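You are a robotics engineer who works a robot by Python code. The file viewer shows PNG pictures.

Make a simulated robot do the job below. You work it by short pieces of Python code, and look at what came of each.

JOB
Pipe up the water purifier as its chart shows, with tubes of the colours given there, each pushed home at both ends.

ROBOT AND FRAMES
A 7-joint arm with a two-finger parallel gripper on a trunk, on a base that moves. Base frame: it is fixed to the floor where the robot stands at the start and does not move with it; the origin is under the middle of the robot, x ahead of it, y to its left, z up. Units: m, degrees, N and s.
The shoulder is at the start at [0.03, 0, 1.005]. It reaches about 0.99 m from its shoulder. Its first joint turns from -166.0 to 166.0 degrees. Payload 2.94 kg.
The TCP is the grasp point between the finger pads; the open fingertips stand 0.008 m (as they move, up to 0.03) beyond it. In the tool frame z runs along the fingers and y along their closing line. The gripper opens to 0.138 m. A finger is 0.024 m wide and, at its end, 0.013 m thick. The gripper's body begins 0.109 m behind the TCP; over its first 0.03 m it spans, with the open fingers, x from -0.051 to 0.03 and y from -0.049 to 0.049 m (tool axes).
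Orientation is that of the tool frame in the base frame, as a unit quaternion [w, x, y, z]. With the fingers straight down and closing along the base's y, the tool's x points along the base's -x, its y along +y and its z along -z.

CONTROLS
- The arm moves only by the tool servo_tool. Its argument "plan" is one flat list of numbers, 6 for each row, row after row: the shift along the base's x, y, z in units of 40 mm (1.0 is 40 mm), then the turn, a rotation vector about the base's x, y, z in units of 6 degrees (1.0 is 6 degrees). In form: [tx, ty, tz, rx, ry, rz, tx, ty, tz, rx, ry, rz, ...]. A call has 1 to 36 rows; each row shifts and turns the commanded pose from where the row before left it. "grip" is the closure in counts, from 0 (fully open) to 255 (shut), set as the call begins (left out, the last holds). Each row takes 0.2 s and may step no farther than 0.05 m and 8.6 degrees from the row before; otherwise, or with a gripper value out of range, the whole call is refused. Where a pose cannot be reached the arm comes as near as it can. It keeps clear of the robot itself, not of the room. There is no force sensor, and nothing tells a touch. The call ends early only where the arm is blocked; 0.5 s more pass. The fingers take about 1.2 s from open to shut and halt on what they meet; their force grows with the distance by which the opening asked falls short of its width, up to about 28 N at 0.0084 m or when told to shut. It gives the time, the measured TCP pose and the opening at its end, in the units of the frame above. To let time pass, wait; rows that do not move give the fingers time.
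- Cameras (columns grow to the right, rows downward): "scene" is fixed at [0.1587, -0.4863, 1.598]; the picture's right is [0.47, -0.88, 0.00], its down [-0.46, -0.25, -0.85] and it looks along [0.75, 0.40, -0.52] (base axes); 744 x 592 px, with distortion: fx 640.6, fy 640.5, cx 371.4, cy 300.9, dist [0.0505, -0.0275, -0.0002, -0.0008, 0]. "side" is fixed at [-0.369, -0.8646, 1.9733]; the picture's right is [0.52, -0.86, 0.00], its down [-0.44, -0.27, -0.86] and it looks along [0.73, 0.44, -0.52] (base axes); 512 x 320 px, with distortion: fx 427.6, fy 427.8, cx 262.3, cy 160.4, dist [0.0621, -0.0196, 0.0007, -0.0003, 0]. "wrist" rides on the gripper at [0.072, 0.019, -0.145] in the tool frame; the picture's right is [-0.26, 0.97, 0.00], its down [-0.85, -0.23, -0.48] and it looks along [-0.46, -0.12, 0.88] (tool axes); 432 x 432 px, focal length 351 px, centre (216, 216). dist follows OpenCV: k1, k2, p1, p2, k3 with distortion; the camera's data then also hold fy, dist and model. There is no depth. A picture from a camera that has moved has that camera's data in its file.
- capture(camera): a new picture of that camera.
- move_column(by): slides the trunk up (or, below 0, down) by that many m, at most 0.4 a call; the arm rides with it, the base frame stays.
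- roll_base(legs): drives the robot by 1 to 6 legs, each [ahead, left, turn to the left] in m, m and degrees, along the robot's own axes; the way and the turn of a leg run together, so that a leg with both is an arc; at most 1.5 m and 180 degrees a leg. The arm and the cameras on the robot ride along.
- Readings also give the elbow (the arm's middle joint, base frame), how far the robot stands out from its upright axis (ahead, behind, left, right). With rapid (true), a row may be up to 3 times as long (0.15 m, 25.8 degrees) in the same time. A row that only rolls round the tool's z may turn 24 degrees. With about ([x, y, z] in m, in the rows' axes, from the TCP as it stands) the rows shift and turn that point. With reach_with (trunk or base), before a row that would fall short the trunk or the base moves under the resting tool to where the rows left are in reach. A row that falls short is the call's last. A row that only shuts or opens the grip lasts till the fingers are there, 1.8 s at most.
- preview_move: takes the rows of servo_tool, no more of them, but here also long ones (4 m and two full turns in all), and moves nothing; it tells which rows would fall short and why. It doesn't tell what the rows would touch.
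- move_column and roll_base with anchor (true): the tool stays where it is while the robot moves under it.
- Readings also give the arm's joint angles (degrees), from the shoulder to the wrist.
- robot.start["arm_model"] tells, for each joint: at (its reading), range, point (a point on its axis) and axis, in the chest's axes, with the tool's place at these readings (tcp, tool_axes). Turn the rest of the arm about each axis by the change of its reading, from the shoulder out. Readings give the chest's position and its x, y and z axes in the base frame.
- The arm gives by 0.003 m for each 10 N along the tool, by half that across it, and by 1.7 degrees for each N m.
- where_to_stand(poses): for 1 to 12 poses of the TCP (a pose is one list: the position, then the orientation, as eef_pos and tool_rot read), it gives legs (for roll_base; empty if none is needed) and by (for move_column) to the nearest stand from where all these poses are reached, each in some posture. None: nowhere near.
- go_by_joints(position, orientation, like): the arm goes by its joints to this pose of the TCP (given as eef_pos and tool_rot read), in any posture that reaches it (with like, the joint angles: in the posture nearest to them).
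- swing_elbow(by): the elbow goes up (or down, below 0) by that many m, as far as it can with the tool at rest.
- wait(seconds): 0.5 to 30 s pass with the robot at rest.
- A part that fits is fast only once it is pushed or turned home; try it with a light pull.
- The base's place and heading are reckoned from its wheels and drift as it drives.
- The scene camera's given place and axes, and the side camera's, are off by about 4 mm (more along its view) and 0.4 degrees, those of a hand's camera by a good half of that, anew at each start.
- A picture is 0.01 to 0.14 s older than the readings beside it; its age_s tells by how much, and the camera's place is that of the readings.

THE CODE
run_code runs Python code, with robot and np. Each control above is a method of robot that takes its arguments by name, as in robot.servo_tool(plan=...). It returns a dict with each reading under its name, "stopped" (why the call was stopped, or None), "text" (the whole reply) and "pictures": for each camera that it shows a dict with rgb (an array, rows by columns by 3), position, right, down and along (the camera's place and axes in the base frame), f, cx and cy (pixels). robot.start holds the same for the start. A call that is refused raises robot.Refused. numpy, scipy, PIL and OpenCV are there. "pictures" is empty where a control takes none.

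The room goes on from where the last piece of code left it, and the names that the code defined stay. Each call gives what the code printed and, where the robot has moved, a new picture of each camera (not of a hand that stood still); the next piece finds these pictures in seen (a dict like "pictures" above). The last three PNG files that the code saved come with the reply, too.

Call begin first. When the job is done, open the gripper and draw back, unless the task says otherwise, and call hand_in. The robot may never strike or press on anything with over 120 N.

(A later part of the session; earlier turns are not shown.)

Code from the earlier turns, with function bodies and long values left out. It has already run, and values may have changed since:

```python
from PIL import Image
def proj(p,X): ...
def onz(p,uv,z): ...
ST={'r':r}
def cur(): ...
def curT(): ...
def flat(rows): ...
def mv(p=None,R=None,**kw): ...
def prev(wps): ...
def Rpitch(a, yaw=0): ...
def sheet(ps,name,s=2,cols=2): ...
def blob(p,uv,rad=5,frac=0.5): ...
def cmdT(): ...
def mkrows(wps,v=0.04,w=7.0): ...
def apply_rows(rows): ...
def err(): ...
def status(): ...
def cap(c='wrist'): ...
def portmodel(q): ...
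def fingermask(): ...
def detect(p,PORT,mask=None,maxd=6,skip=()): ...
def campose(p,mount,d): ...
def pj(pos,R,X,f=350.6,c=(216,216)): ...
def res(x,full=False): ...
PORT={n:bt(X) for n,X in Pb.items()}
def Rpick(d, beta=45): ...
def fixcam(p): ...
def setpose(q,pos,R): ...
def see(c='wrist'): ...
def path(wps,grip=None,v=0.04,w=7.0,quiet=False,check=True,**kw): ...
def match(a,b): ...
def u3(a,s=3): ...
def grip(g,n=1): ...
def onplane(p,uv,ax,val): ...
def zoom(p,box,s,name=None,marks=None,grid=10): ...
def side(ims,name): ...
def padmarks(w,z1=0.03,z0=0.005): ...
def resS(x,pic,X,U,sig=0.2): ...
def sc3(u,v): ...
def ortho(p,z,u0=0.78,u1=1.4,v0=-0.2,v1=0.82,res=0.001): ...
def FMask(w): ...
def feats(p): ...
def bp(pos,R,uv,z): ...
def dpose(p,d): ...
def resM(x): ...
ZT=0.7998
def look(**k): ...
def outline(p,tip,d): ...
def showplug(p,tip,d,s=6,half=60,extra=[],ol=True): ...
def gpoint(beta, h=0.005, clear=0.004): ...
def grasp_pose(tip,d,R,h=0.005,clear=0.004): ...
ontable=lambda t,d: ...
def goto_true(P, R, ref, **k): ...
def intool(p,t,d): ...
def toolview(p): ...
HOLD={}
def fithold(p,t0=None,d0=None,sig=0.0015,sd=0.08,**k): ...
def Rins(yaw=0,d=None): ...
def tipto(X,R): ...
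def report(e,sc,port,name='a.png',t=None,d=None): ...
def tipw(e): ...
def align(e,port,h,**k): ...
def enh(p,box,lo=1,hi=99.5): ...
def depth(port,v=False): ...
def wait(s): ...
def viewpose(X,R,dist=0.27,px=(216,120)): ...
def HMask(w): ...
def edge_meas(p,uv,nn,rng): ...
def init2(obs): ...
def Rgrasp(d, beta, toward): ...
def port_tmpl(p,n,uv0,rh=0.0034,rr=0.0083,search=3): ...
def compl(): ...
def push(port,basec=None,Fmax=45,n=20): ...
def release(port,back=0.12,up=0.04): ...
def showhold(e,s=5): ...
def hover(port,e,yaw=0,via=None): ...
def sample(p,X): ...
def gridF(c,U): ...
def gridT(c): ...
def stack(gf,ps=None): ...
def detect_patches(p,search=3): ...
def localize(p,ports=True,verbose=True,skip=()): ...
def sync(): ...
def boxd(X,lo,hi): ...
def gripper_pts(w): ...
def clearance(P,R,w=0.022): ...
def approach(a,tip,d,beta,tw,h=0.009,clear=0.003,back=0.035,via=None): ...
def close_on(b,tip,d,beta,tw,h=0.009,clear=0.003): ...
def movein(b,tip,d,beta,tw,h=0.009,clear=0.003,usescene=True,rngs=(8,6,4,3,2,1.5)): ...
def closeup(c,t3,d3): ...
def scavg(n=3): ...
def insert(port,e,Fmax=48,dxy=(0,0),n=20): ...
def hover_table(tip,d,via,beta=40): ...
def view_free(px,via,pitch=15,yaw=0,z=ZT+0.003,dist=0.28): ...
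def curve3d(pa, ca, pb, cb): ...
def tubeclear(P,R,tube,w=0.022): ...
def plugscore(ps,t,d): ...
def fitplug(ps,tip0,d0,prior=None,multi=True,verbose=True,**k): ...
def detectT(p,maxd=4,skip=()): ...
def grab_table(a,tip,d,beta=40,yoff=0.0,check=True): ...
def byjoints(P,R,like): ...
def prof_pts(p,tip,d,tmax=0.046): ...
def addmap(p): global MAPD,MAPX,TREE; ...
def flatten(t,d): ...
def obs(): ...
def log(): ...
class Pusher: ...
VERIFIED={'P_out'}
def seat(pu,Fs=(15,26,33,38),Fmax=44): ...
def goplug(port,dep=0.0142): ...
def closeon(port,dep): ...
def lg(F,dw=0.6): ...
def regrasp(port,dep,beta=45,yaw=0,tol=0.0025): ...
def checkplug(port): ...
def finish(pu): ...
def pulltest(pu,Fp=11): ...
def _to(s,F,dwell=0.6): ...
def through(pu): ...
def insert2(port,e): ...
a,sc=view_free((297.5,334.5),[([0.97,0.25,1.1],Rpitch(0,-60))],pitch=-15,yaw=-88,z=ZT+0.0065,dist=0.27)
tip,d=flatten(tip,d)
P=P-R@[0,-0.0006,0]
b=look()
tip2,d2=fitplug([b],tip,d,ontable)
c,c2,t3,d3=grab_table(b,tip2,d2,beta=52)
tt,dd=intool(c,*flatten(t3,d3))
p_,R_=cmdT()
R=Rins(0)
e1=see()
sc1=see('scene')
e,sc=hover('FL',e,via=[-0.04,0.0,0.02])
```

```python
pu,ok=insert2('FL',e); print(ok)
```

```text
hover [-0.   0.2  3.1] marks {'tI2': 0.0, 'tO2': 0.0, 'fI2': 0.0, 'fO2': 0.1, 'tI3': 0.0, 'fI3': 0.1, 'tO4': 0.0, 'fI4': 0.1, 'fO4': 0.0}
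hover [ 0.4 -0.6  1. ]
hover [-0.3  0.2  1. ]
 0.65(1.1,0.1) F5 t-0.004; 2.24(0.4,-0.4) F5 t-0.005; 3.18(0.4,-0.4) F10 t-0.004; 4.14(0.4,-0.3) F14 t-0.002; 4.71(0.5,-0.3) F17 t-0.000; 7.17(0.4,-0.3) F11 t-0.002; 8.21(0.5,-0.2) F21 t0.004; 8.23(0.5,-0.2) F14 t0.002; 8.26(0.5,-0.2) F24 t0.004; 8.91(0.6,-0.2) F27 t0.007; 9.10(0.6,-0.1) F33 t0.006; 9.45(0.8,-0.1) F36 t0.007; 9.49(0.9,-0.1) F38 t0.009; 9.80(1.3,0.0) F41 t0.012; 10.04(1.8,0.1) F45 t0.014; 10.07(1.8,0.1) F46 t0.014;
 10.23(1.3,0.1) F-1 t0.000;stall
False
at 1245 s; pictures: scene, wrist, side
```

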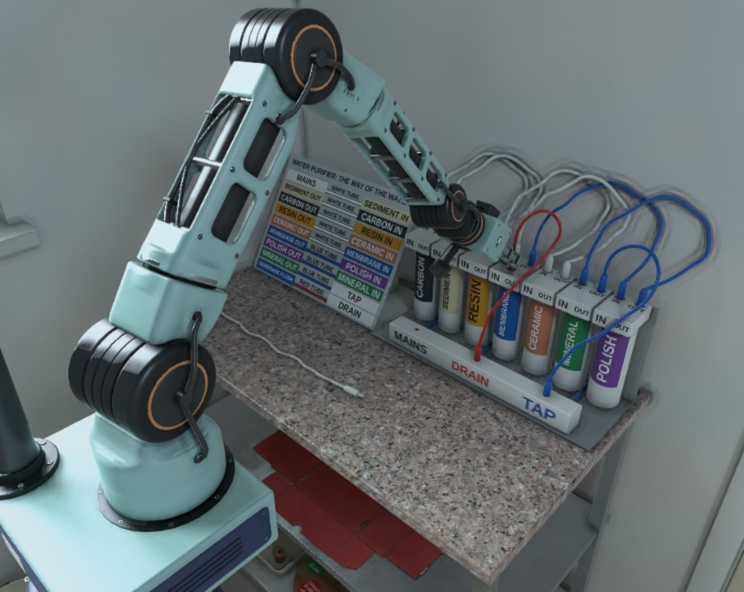

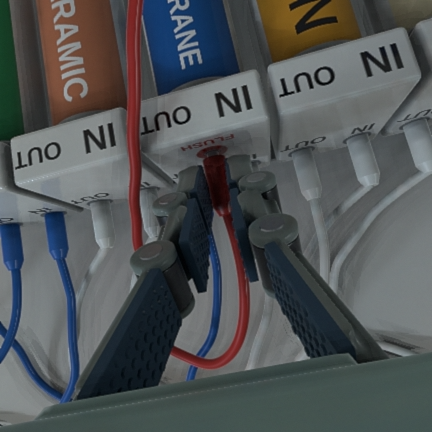

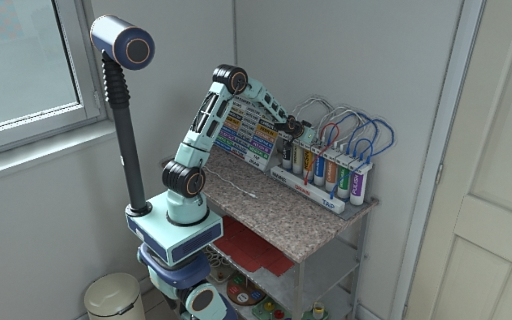

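```python
regrasp('FL',0.0093)
pu=Pusher('FL'); print(through(pu))
```

```text
grip 216 w 0.0218 
loc: granite 0 0 marks 9 maxres 0.1 corr [-0.  -1.   0.7] [-0.01  0.12 -0.08] tool-cmd [-1.  -0.2 -0.5] [0.04 0.4  0.13]
standing plug [ 0.   0.2 -9.7]
grip 255 w 0.0122 
 9.31(0.0,0.0) F14 t0.002; 9.34(0.1,0.0) F24 t0.008; 10.63(0.1,0.0) F25 t0.007; 12.42(0.1,0.0) F27 t0.006; 12.96(0.2,0.0) F36 t0.010; 12.99(0.3,0.1) F38 t0.013; 13.00(0.4,0.1) F42 t0.016; 13.02(0.5,0.1) F46 t0.018; 13.03(0.5,0.1) F46 t0.018;
 12.95(0.4,0.1) F0 t0.005;stall
False
at 1260 s; pictures: scene, wrist, side, b.png
```

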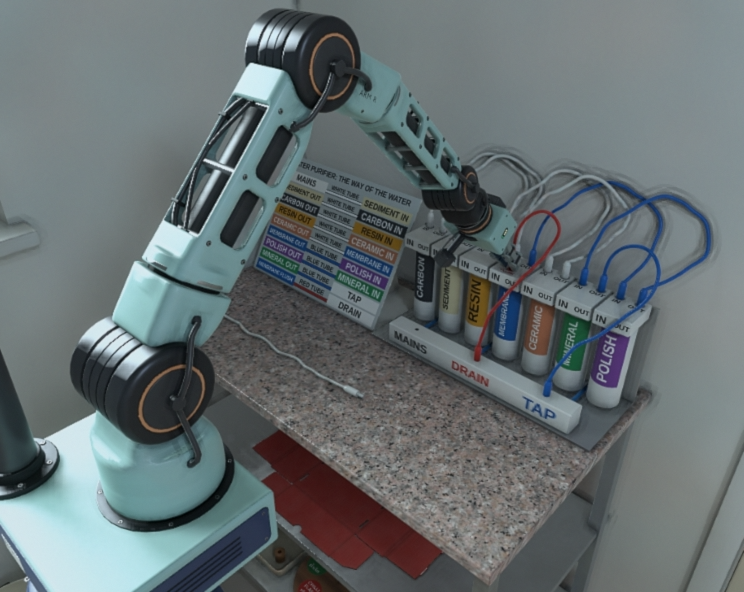

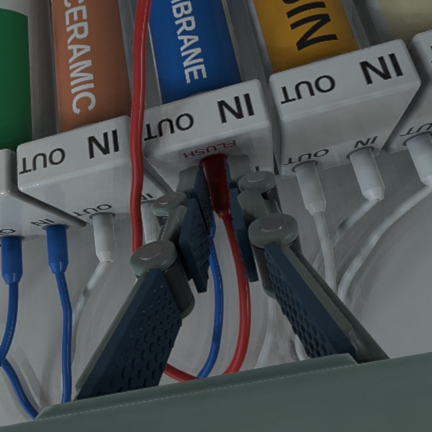

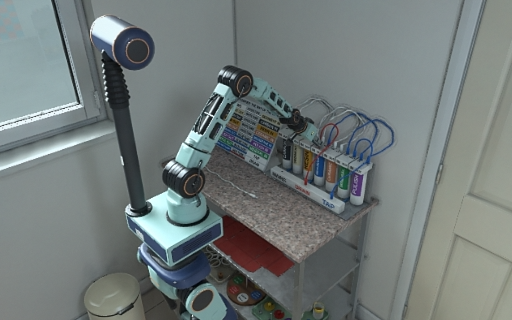

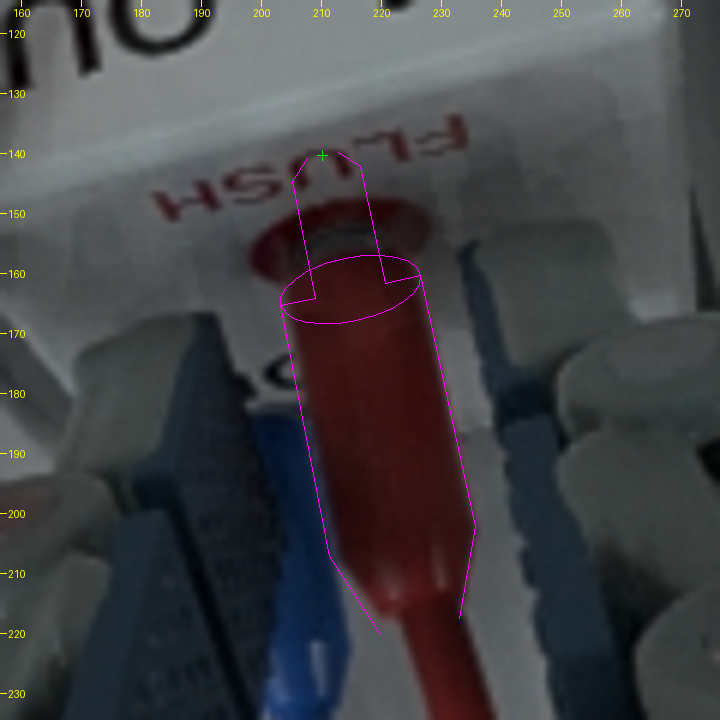

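```python
grip(216); sync(); e=look(skip=['FL'])
tipP=PORT['FL']+[0,0,-0.0142]; dP=np.array([0,0,-1.])
ims=[showplug(e,tipP,dP,6)]
p_,R_=cmdT(); mv(p_+[-0.04,0,0.008],None,v=0.01)
# low view: camera only a little above the head tops
R=Rpitch(58,0); Pv=viewpose(PORT['FL']+[0,0,0.004],R,0.235,(215,118)); print(clearance(Pv,R), Pv)
mv(Pv,R,v=0.01,w=3); m=look(skip=['FL']); print(m['position']-PORT['FL'])
c_=proj(m,PORT['FL']); b_=(c_[0]-45,c_[1]-25,c_[0]+75,c_[1]+55)
ims.append(zoom(enh(m,tuple(int(v) for v in b_)),b_,9))
side(ims,'a.png')
```

```text
grip 216 w 0.0217 
loc: granite 0 0 marks 9 maxres 0.1 corr [-0.2 -0.2  0.8] [-0.05  0.2  -0.04] tool-cmd [-0.2 -0.2  0.7] [-0.07  0.3  -0.11]
t 1262.4 cmd [1.1687 0.1065 1.0552] z [ 0.71  0.01 -0.7 ] err [ 0.6  0.2 -0.8] [0. 0. 0.] w 0.0213 J [ -3  30  -2 107 -16  -3  17] trunk 1.186 
{'finger': ('heads', 43.6), 'knuckle': ('heads', 67.8), 'body': ('heads', 174.0), 'cam': ('heads', 200.5)} [1.1702 0.1027 1.0806]
t 1263.9 cmd [1.1702 0.1027 1.0806] z [ 0.85  0.   -0.53] err [ 0.1 -0.7  1.3] [-0.3  0.2 -0.3] w 0.0215 J [-13  29 -15 115 -10 -22  15] trunk 1.186 
loc: granite 0 0 marks 8 maxres 0.1 corr [-0.3  0.2  0.3] [0.02 0.13 0.03] tool-cmd [-0.4  0.3  1.1] [-0.19  0.34 -0.31]
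[-0.2215  0.015   0.0841]
at 1264 s; pictures: scene, wrist, side, a.png
```

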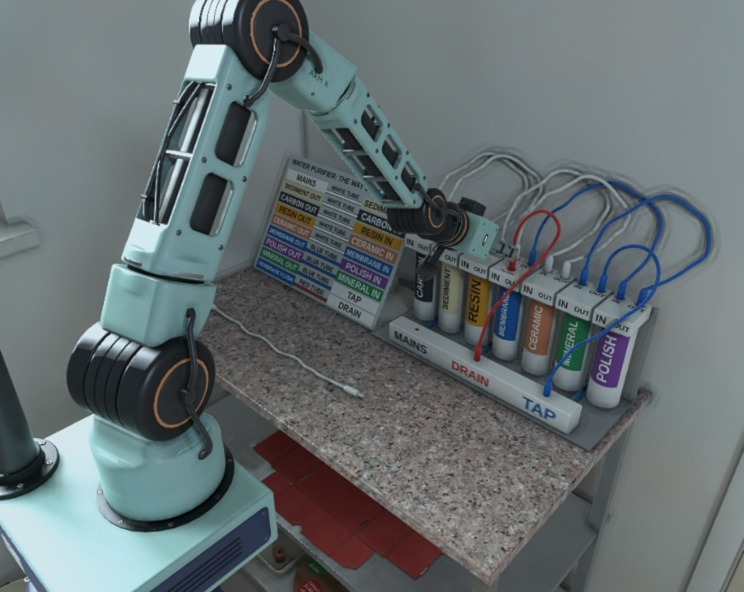

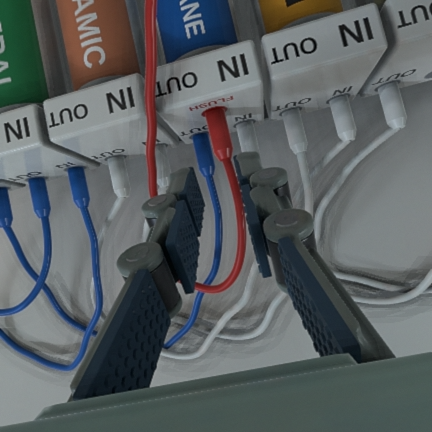

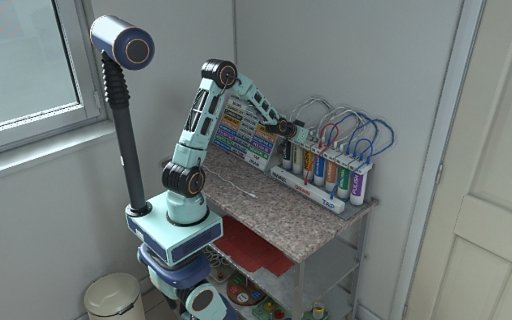

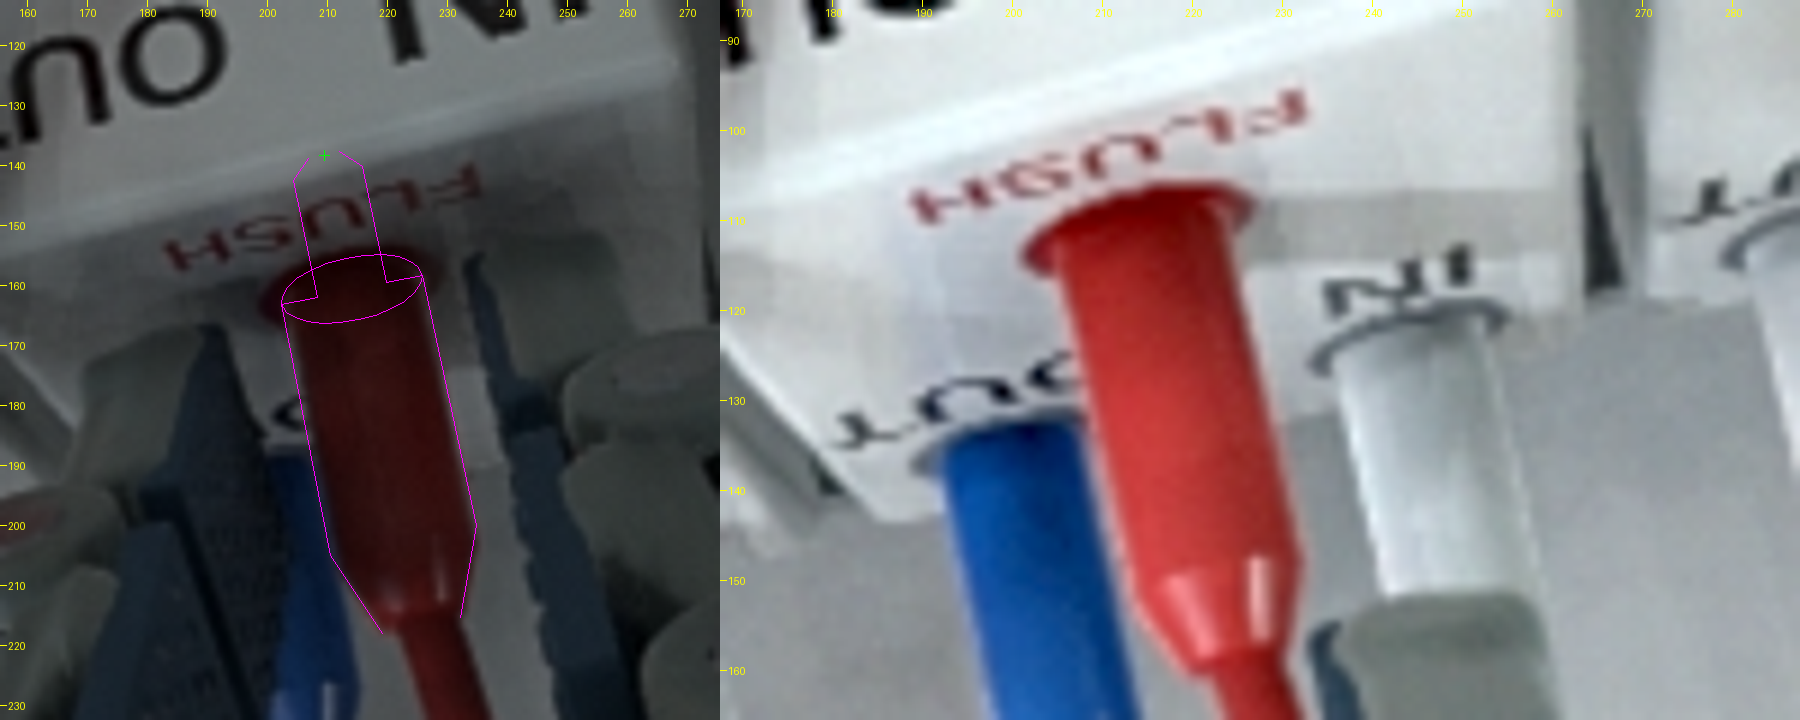

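```python
ok,im=checkplug('FL'); side([Image.open('b.png').copy(),im],'a.png'); print(ok)
```

```text
== FL
grip 216 w 0.0216 
loc: granite 0 0 marks 8 maxres 0.1 corr [-0.6 -0.7  1. ] [0.04 0.1  0.01] tool-cmd [0.3 1.  0.2] [-0.04  0.71  0.27]
standing plug [  0.    0.  -15.3]
grip 255 w 0.0124 
 14.23(0.0,0.1) F15 t0.001; 14.26(0.1,0.2) F27 t0.004; 14.32(0.3,0.3) F34 t0.007; 14.34(0.4,0.3) F40 t0.009; 14.36(0.4,0.4) F45 t0.011;
 14.33(0.4,0.4) F10 t0.001; 14.31(0.3,0.4) F0 t-0.000; 14.26(0.3,0.4) F-4 t-0.004; 14.21(0.3,0.4) F-8 t-0.008; 13.55(0.3,0.4) F-8 t-0.008; 13.44(0.3,0.4) F0 t-0.008;
  pull: MOVED 14.36 -> 13.44
 13.45(0.3,0.5) F15 t-0.003; 13.46(0.4,0.5) F27 t-0.001; 13.46(0.4,0.5) F34 t0.001; 13.47(0.4,0.5) F40 t0.003; 13.58(1.0,0.6) F45 t0.004;
 13.59(0.9,0.6) F10 t-0.003; 13.57(0.9,0.6) F0 t-0.008; 13.57(0.9,0.6) F-4 t-0.008; 13.55(0.9,0.6) F-8 t-0.007; 13.38(0.8,0.6) F-10 t-0.009; 13.25(0.8,0.6) F1 t-0.008;
  pull: holds 13.58 -> 13.25
 13.24(0.9,0.6) F20 t-0.001; 13.25(1.0,0.6) F38 t0.003; 13.26(0.9,0.6) F15 t-0.002; 13.24(0.9,0.6) F0 t-0.009;
  final 13.24 (stop 13.58)
grip 216 w 0.0213 
t 1300.8 cmd [1.1477 0.1053 1.064 ] z [ 0.71 -0.   -0.7 ] err [ 0.2  1.3 -0.7] [-0.2 -0.2  0.4] w 0.0213 J [ -5  27  -5 111 -16  -4  18] trunk 1.186 
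True
at 1301 s; pictures: scene, wrist, side, b.png, a.png
```

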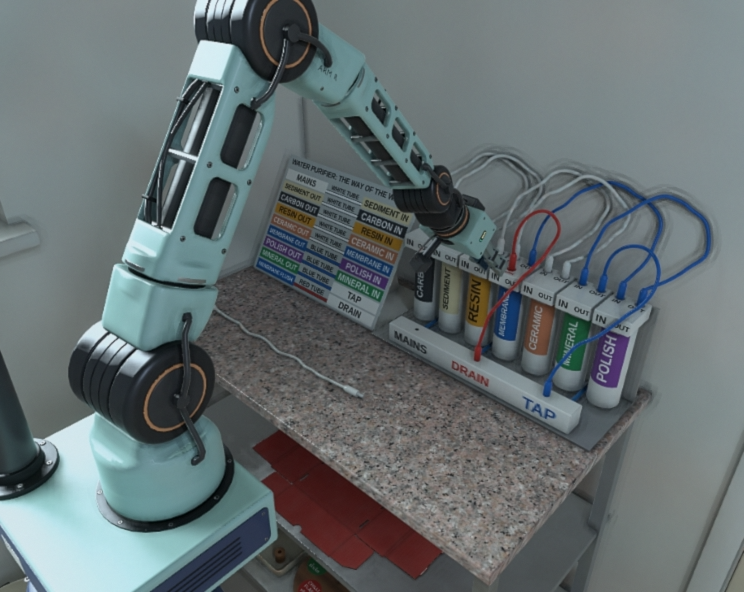

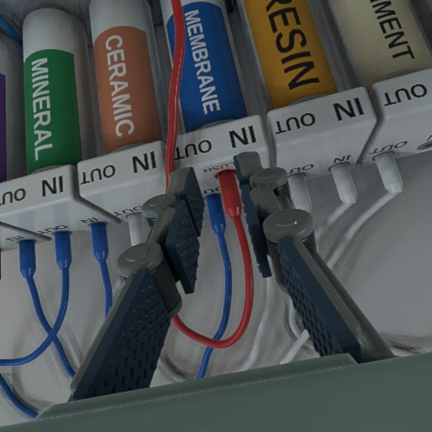

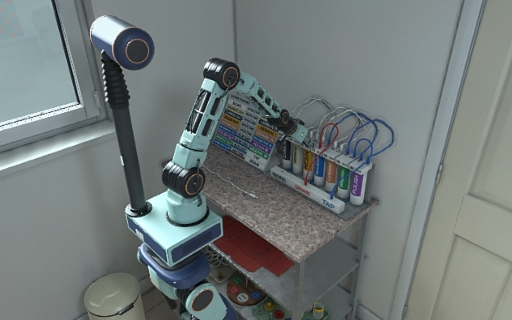

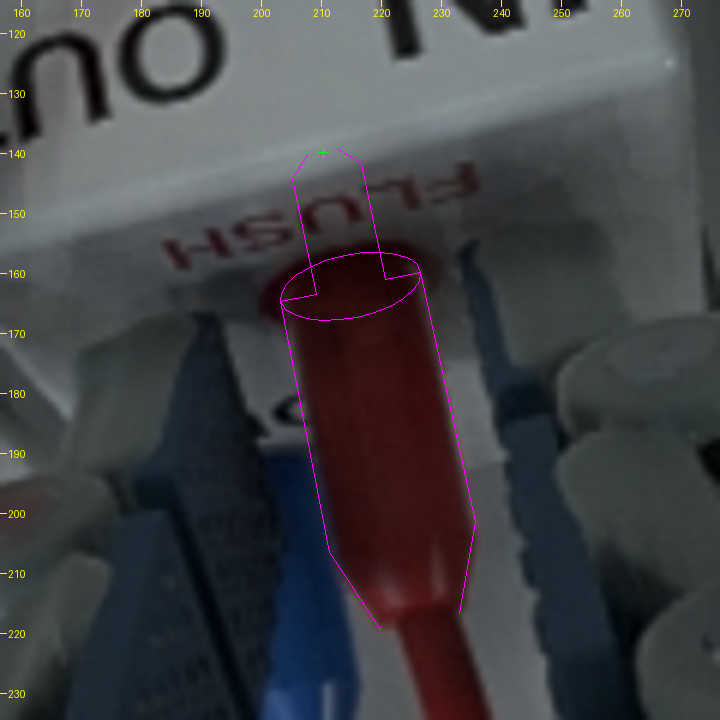

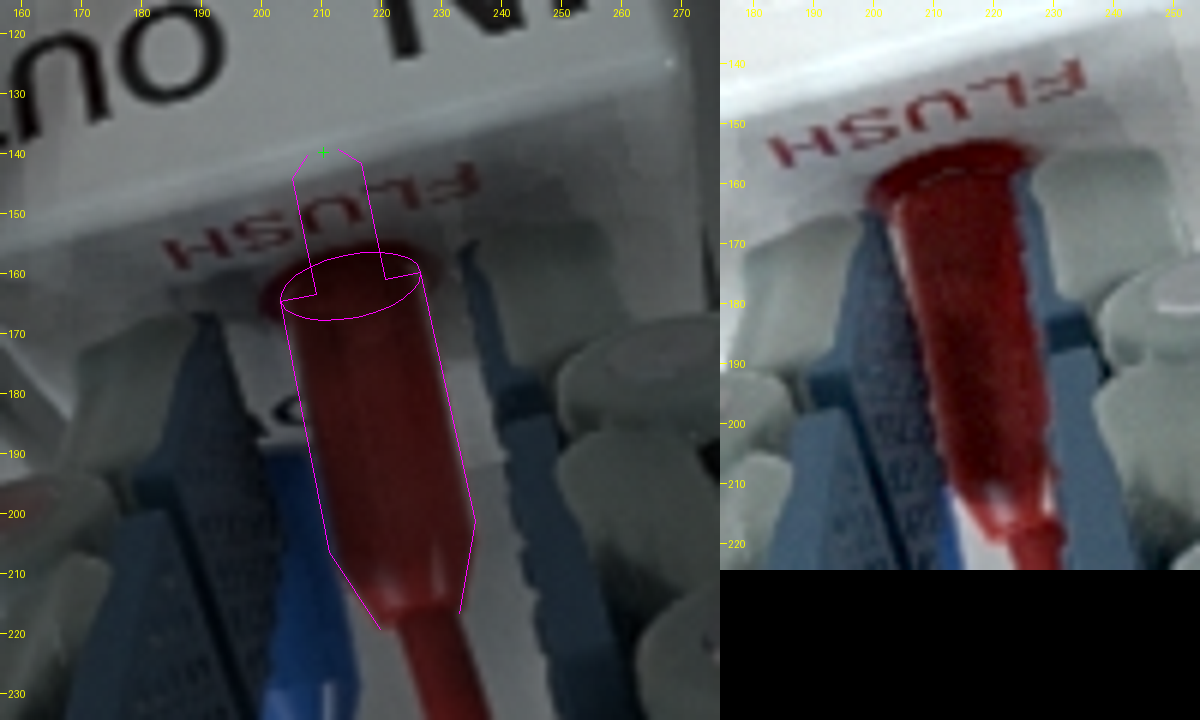

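```python
VERIFIED.discard('FL')
goplug('FL',0.0132); Image.open('b.png').save('c.png')
pu=Pusher('FL')
for F in (14,24,29,34,39,44): pu.to(F)
for F in (20,0): pu.to(F)
b_=(175,130,255,225); side([Image.open('c.png').copy(),zoom(enh(pu.e,b_),b_,7)],'a.png')
```

```text
== FL
grip 216 w 0.0213 
loc: granite 0 0 marks 9 maxres 0.3 corr [ 0.2 -0.7  0.7] [-0.04  0.16  0.02] tool-cmd [0.1 0.2 1.3] [ 0.21  0.38 -0.13]
standing plug [  0.    0.1 -15.3]
grip 255 w 0.0124 
 13.21(0.1,0.0) F14 t0.006; 13.23(0.1,0.0) F24 t0.008; 14.09(0.1,0.1) F25 t0.008; 14.40(0.1,0.1) F33 t0.009; 14.45(0.1,0.1) F39 t0.013; 14.47(0.2,0.1) F44 t0.015; 14.45(0.1,0.1) F20 t0.008; 14.41(0.1,0.1) F0 t0.004;
at 1315 s; pictures: scene, wrist, side, b.png, c.png, a.png
```

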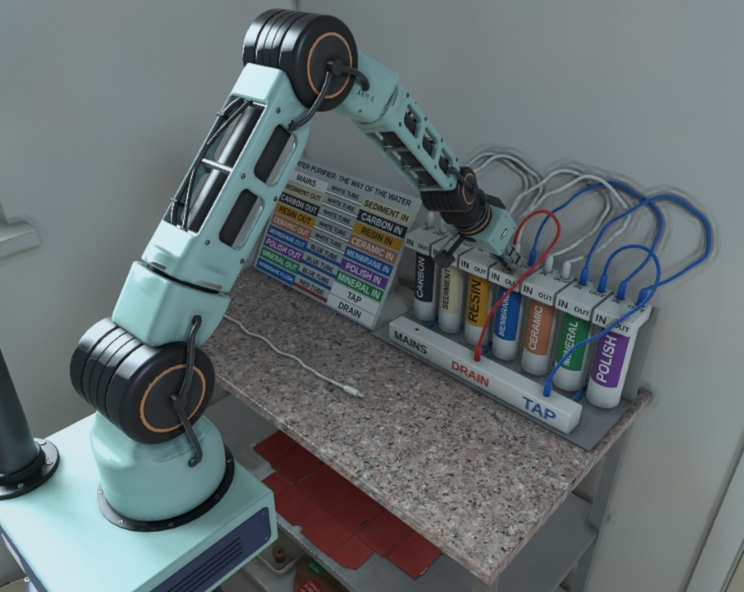

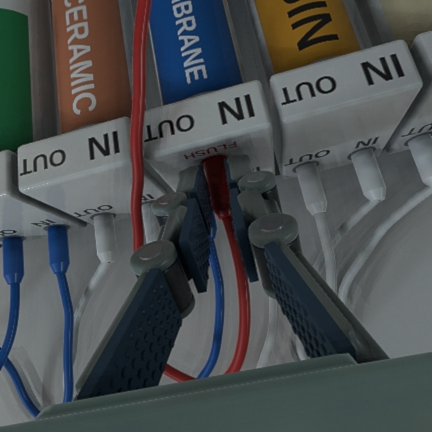

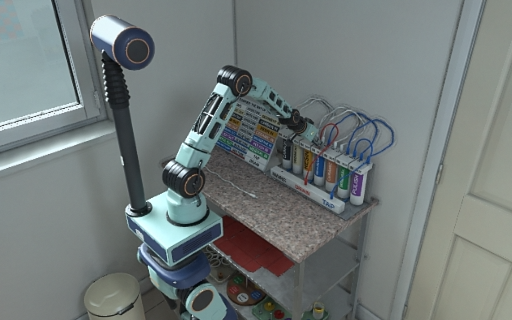

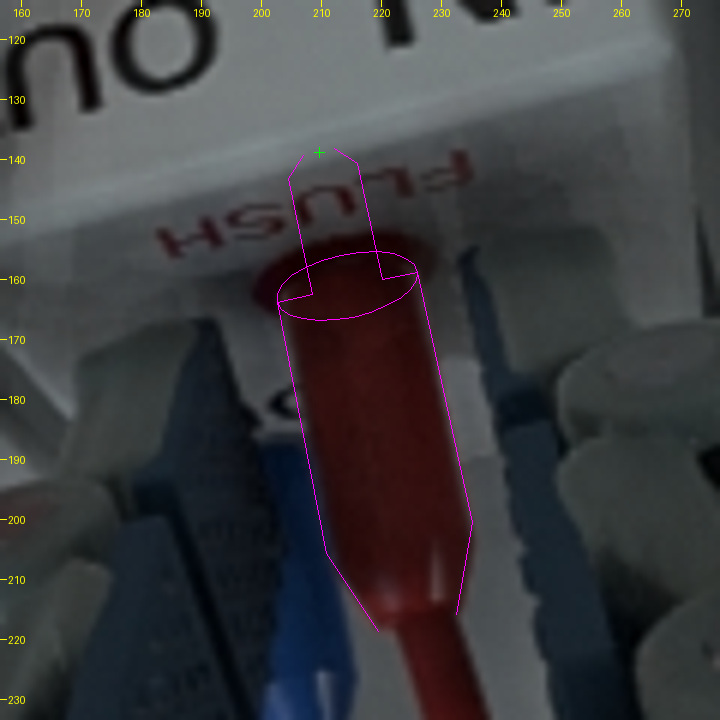

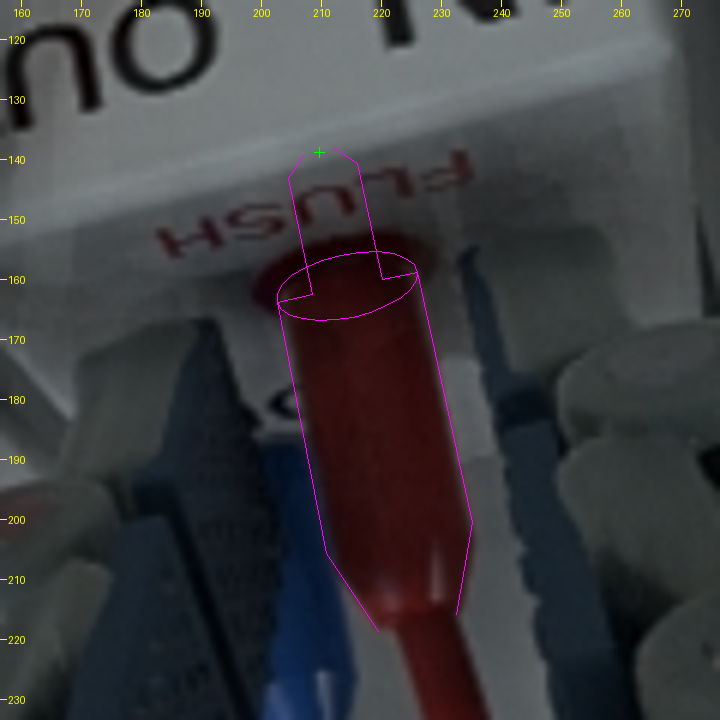

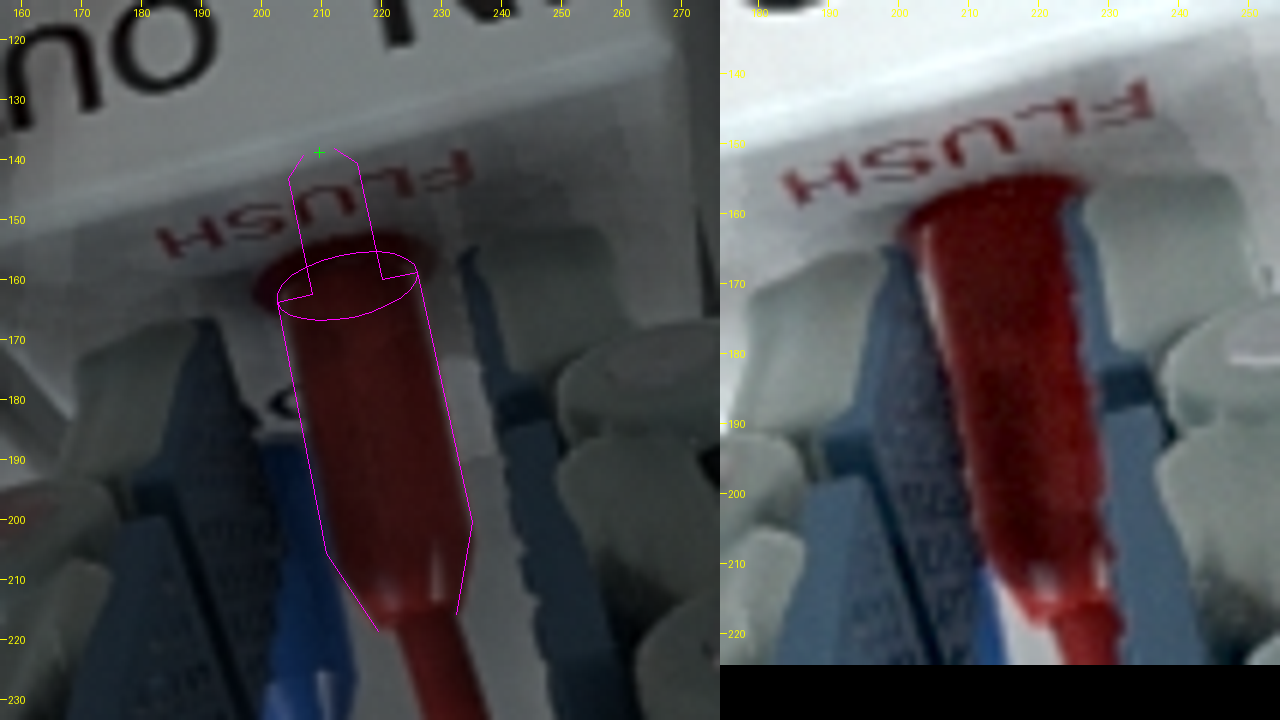

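```python
VERIFIED.add('FL'); release('FL',back=0.10,up=0.04); sync()
mv([1.0,0.13,1.1],Rpitch(25,0),v=0.025)
byjoints([0.99,0.15,1.08],Rpitch(15,0),[-5,15,0,110,0,45,0])
R=Rpick([0,-1,0],40)
a,tip,d=hover_table([0.957,0.227],[0.08,-1],[([0.97,0.2,0.98],Rpitch(0,80)),([0.96,0.27,0.92],R)])
```

```text
grip 216 w 0.0214 
t 1318.2 cmd [1.1086 0.106  1.086 ] z [ 0.71  0.   -0.7 ] err [-0.6 -0.7  2.1] [0.1 0.2 0.1] w 0.0214 J [ -5  19  -5 118 -16  -3  17] trunk 1.186 
t 1319.7 cmd [1.   0.13 1.1 ] z [ 0.42 -0.   -0.91] err [ 0.8  1.6 -0.8] [-0.3 -0.2 -0.1] w 0.0214 J [  6   9  12 120 -10  27  14] trunk 1.186 
t 1321.0 cmd [0.9894 0.1496 1.0801] z [ 0.26  0.   -0.96] err [0. 0. 0.] [0. 0. 0.] w 0.0214 J [-11  14  -4 113  -1  38   8] trunk 1.186 
{'finger': ('table', 1.5), 'knuckle': ('table', 18.0), 'body': ('table', 60.3), 'cam': ('table', 155.9)}
t 1325.8 cmd [0.9532 0.275  0.8691] z [ 0.06 -0.76 -0.64] err [ 0.6  2.3 -0.4] [-0.5 -0.3  0. ] w 0.0214 J [-44  66  -3  77 -37  76 -31] trunk 1.186 
loc: granite 943 936 marks 0 maxres 0 corr [-0.  -0.8  1.2] [-0.08 -0.05 -0.06] tool-cmd [-0.6 -1.3  0.9] [-0.02  0.04 -0.06]
plug tip [0.951  0.2255 0.8064] d [-0.063 -0.998 -0.001] score 12/60
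at 1326 s; pictures: scene, wrist, side, a.png
```

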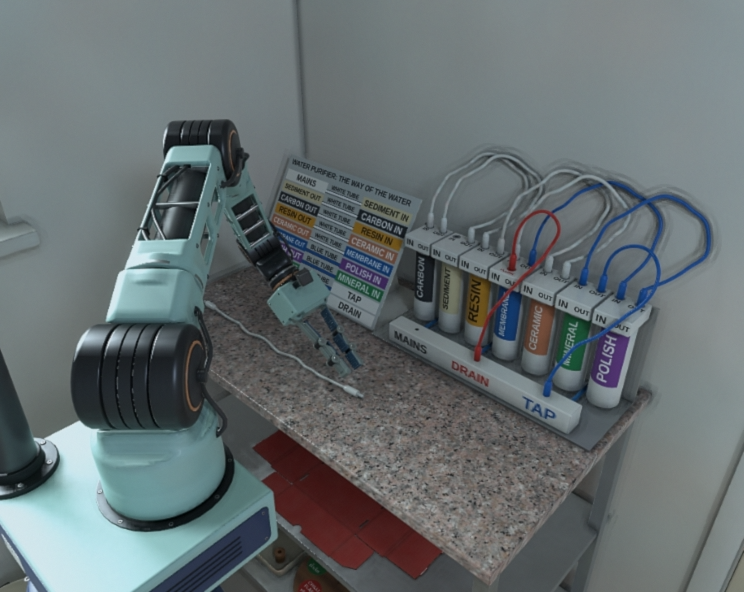

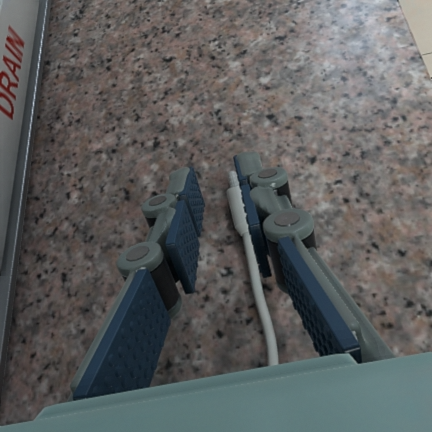

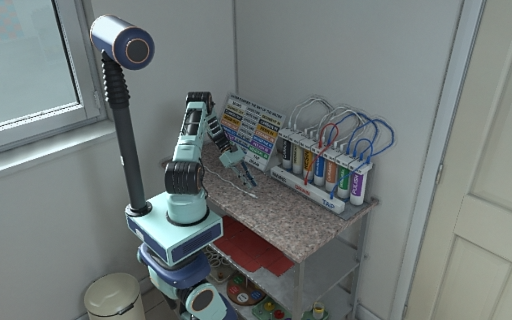

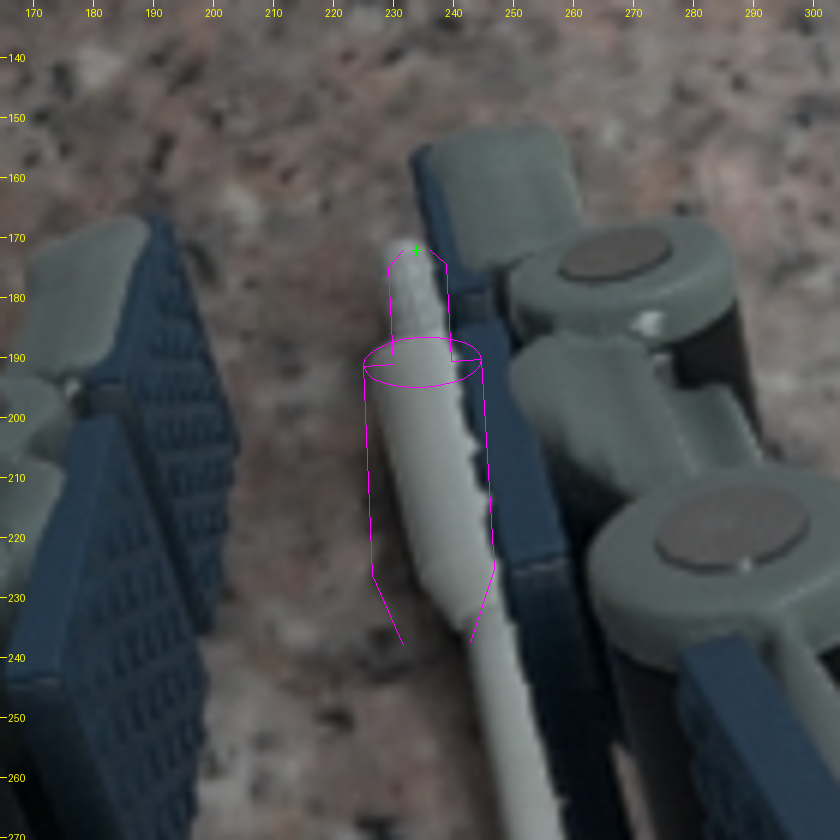

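```python
tip=onz(a,(232.5,172),ZT+0.0065); bk=onz(a,(246,234),ZT+0.0065); d=(tip-bk)/np.linalg.norm(tip-bk); print(tip,d)
mv(cmdT()[0]+[-0.009,0,-0.008],None,v=0.01); a=look()
tip,d=fitplug([a],tip,d,ontable); side([showplug(a,tip,d,6,70)],'a.png')
```

```text
[0.952  0.2251 0.8063] [ 0.0822 -0.9966  0.    ]
t 1326.7 cmd [0.9448 0.2773 0.8607] z [ 0.07 -0.77 -0.64] err [ 0.2 -1.1  0.9] [0.4 0.1 0. ] w 0.0214 J [-44  66  -3  78 -37  75 -29] trunk 1.186 
loc: granite 922 919 marks 0 maxres 0 corr [0.4 0.  0.6] [-0.14 -0.02 -0.03] tool-cmd [-0.6 -1.5  0.9] [ 0.19  0.03 -0.03]
plug tip [0.9529 0.2248 0.8064] d [ 0.109 -0.994  0.001] score 49/60
at 1327 s; pictures: scene, wrist, side, a.png
```

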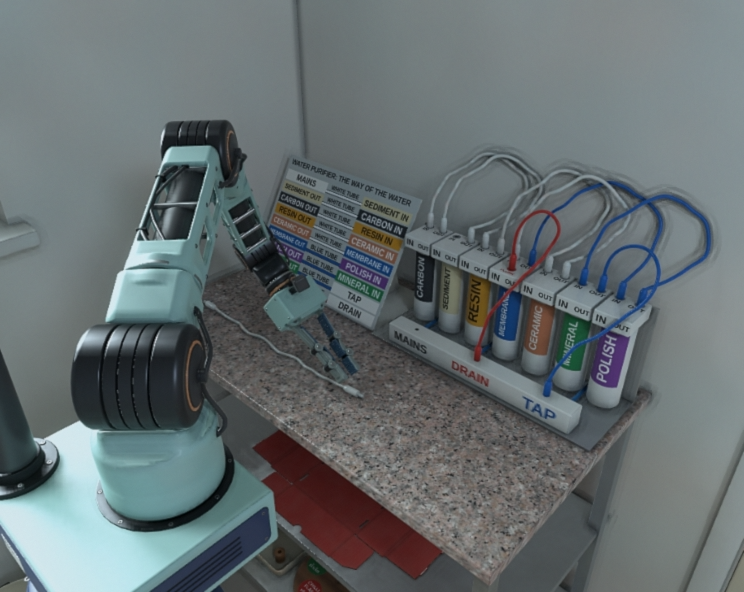

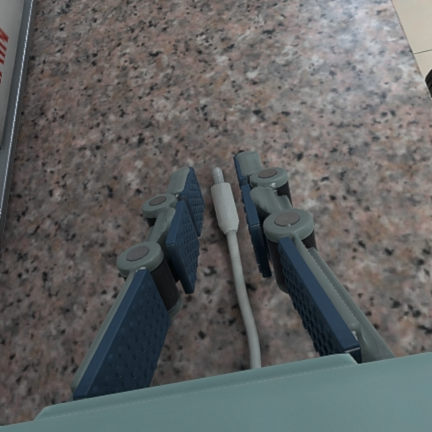

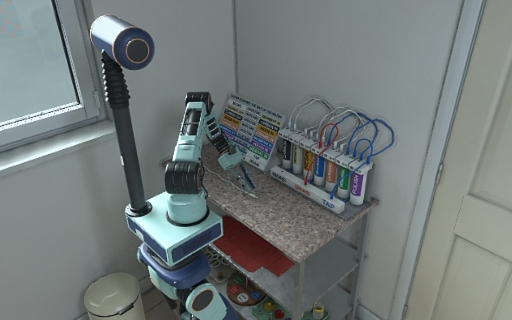

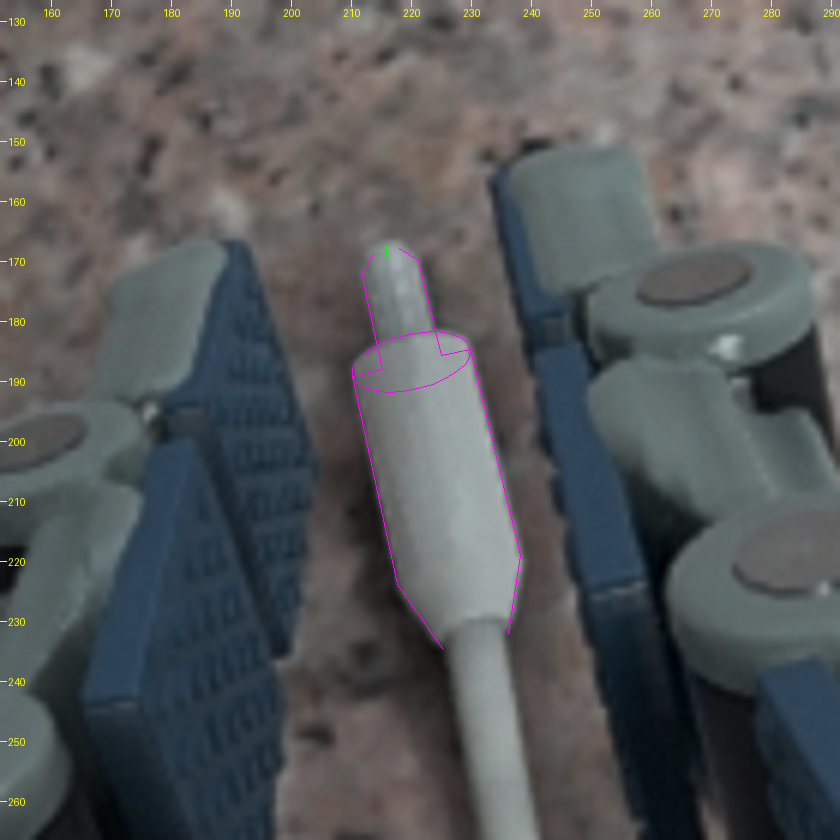

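```python
c,c2,t3,d3=grab_table(a,tip,d)
tt,dd=intool(c,*flatten(t3,d3)); HOLD['t']=np.array([(tt[0]+HOLD['t'][0])/2,-0.0006,(tt[2]+HOLD['t'][2])/2]); dd[1]=-0.003; HOLD['d']=dd/np.linalg.norm(dd); print(HOLD['t'],HOLD['d'])
sync(); p_,R_=cmdT(); R=Rins(0)
path([(p_+[0.003,0,0.02],None,0.01),(tipto([1.0,0.21,0.87],R_),None,0.015)],v=0.015); e1=see()
path([(tipto([1.07,0.235,0.89],R),R,0.015)],w=5)
if abs(ST['r']['joint angles'][2])>30: ST['r']=robot.swing_elbow(by=0.15); sync(); status()
e=look(); print(clearance(tipto(PORT['MAINS']+[0,0,-0.0142],R),R,w=0.013))
side([showhold(c2),showhold(e1),showhold(e)],'c.png')
e,sc=hover('MAINS',e,via=[-0.03,0,0.025])
```

```text
plug tip [0.9529 0.2249 0.8064] d [ 0.11  -0.994  0.001] score 35/60
loc: granite 616 610 marks 0 maxres 0 corr [-0.1 -0.1 -0.4] [-0.12  0.03 -0.01] tool-cmd [ 0.4 -1.6  1.7] [0.07 0.18 0.02]
plug tip [0.9529 0.2248 0.8065] d [ 0.113 -0.994  0.004] score 39/60
(array([ 0.0136, -0.0002,  0.0514]), array([0.6455, 0.0012, 0.7638])) corner mm 1.5
grip 255 w 0.0124 
plug tip [0.9533 0.2251 0.8065] d [ 0.121 -0.993  0.006] score 26/60
[ 0.0135 -0.0006  0.0512] [ 0.6475 -0.0072  0.7621]
[ 0.0135 -0.0006  0.0513] [ 0.6422 -0.003   0.7665]
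t 1331.4 cmd [0.9939 0.2575 0.8929] z [ 0.09 -0.76 -0.65] err [-1.8  0.2 -0.9] [0. 0. 0.] w 0.0124 J [-40  65  -4  75 -39  76 -36] trunk 1.186 
t 1336.8 cmd [1.0473 0.2355 0.938 ] z [ 0.64  0.   -0.77] err [-2.7  0.3 -0. ] [-0.1 -0.3  0.1] w 0.0124 J [-47  40 -31 124  -5 -16  34] trunk 1.186 
t 1338.2 cmd [1.0449 0.2353 0.9377] z [ 0.64  0.   -0.77] err [0. 0. 0.] [0. 0. 0.] w 0.0124 J [-28  36  -8 124  29 -19  -8] trunk 1.186 
loc: granite 229 227 marks 0 maxres 0 corr [ 0.  -0.4 -0. ] [-0.02  0.01  0.01] tool-cmd [-0.1 -0.2 -0.4] [0.   0.03 0.05]
{'finger': ('bar', 3.9), 'knuckle': ('bar', 27.0), 'body': ('heads', 115.2), 'cam': ('table', 124.6)}
t 1340.3 cmd [1.1215 0.2563 0.9104] z [ 0.64  0.   -0.77] err [-0.8 -0.3 -0.2] [ 0.1 -0.5 -0.1] w 0.0124 J [-29  46 -11 107  32 -12 -10] trunk 1.186 
loc: granite 49 47 marks 1 maxres 0.0 corr [-0.1 -0.6  0.1] [-0.04 -0.    0.  ] tool-cmd [-0.5 -0.8  0.2] [ 0.12 -0.43 -0.05]
tip-port mm [-0.1 -0.6 12.7] d [ 0.007  0.002 -1.   ]
at 1341 s; pictures: scene, wrist, side, c.png, a.png
```

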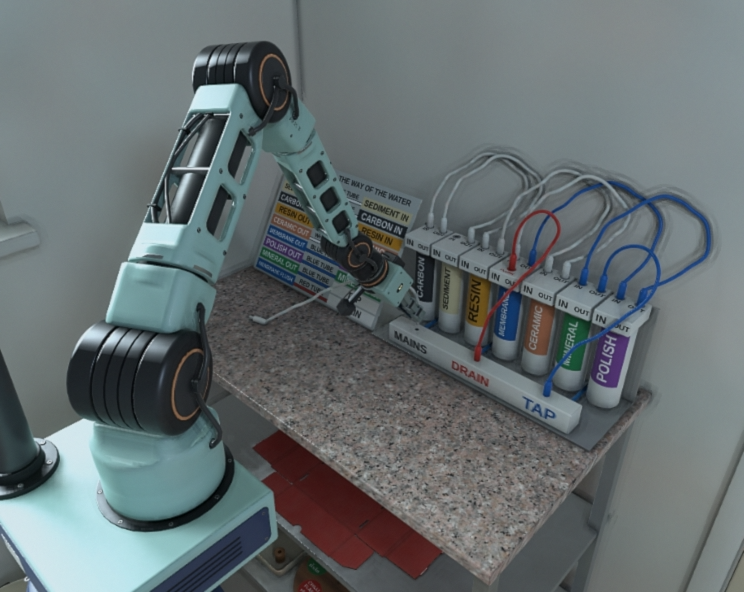

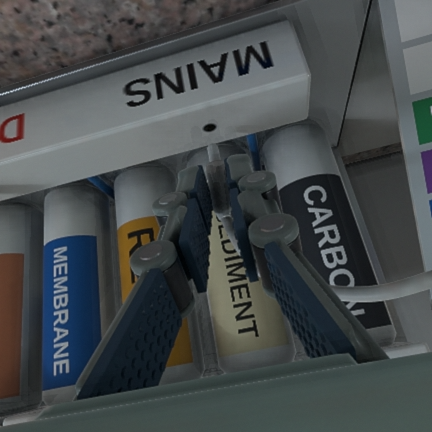

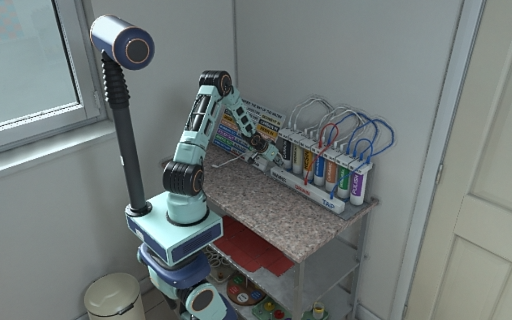

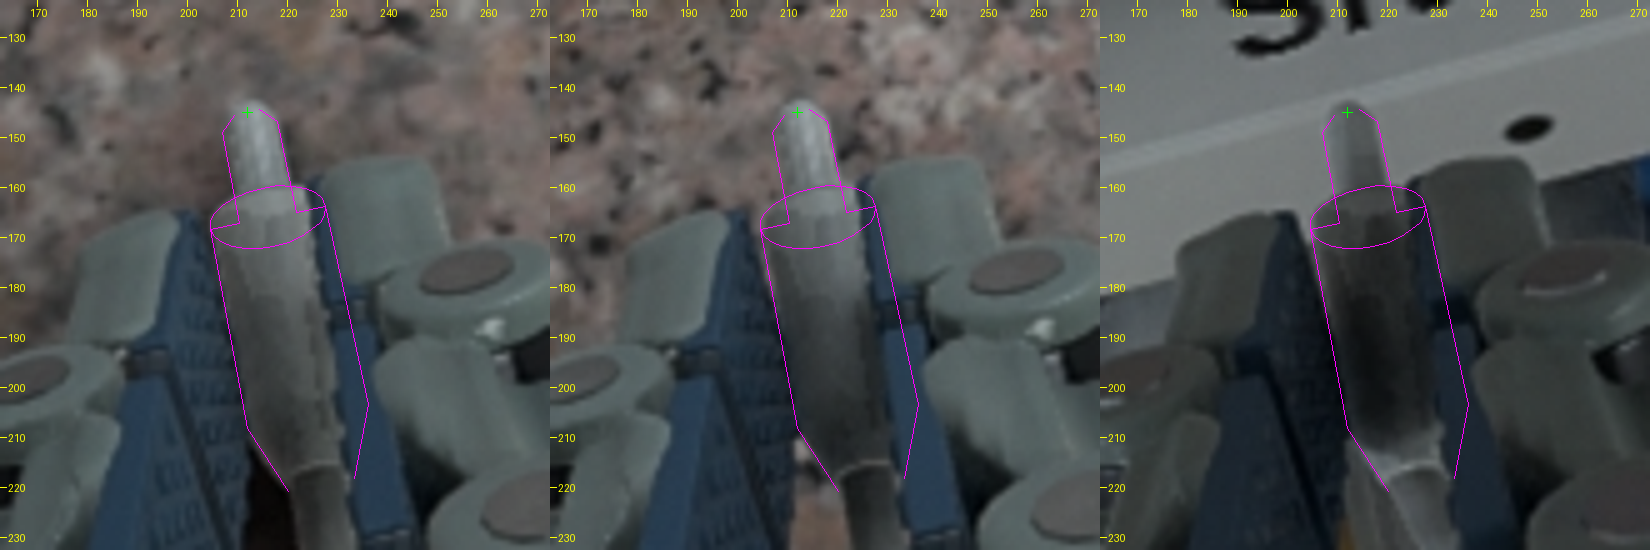

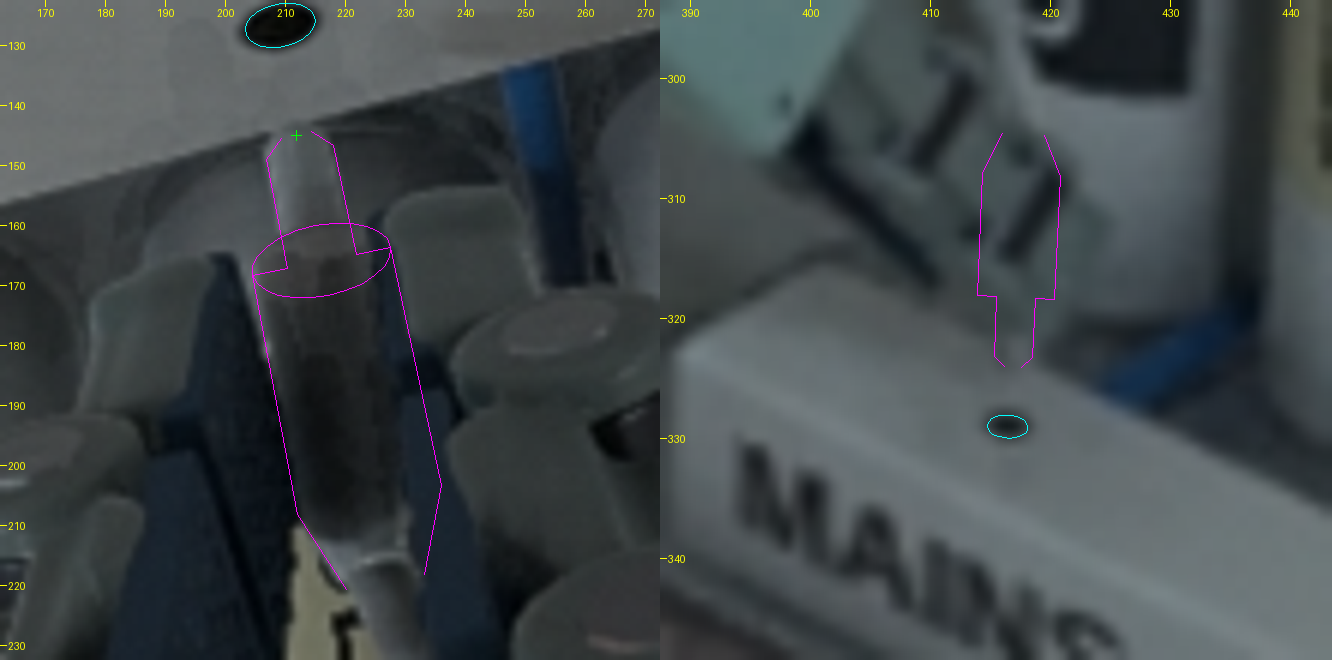

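```python
def finish(pu):
    dep=seat(pu,Fs=(34,40,45),Fmax=48)
    for F in (20,0): pu.to(F,0.5)
    print('\n  final %.2f (stop %.2f)'%(-pu.r[2]*1000,dep*1000))
    b_=(175,130,255,225); return True,zoom(enh(pu.e,b_),b_,6)
pu,ok=insert2('MAINS',e); print(ok)
```

```text
hover [ 0.2 -0.1  3.2] marks {}
hover [ 0.1 -0.1  1.6]
 1.54(0.6,0.5) F-0 t0.006; 3.52(0.2,0.2) F4 t0.011; 6.19(0.2,0.2) F3 t0.010; 7.84(0.2,0.2) F12 t0.011; 7.99(0.3,0.2) F13 t0.012; 9.11(0.3,0.2) F20 t0.012; 9.81(0.8,0.2) F27 t0.015; 13.26(0.7,0.2) F20 t0.013; 13.88(1.0,0.2) F36 t0.022;
 13.86(1.0,0.2) F34 t0.023; 13.88(1.1,0.2) F40 t0.025; 13.92(1.3,0.2) F45 t0.027;
 13.94(1.2,0.2) F20 t0.020; 13.78(0.9,0.2) F1 t0.011;
  final 13.78 (stop 13.92)
True
at 1359 s; pictures: scene, wrist, side, a.png
```

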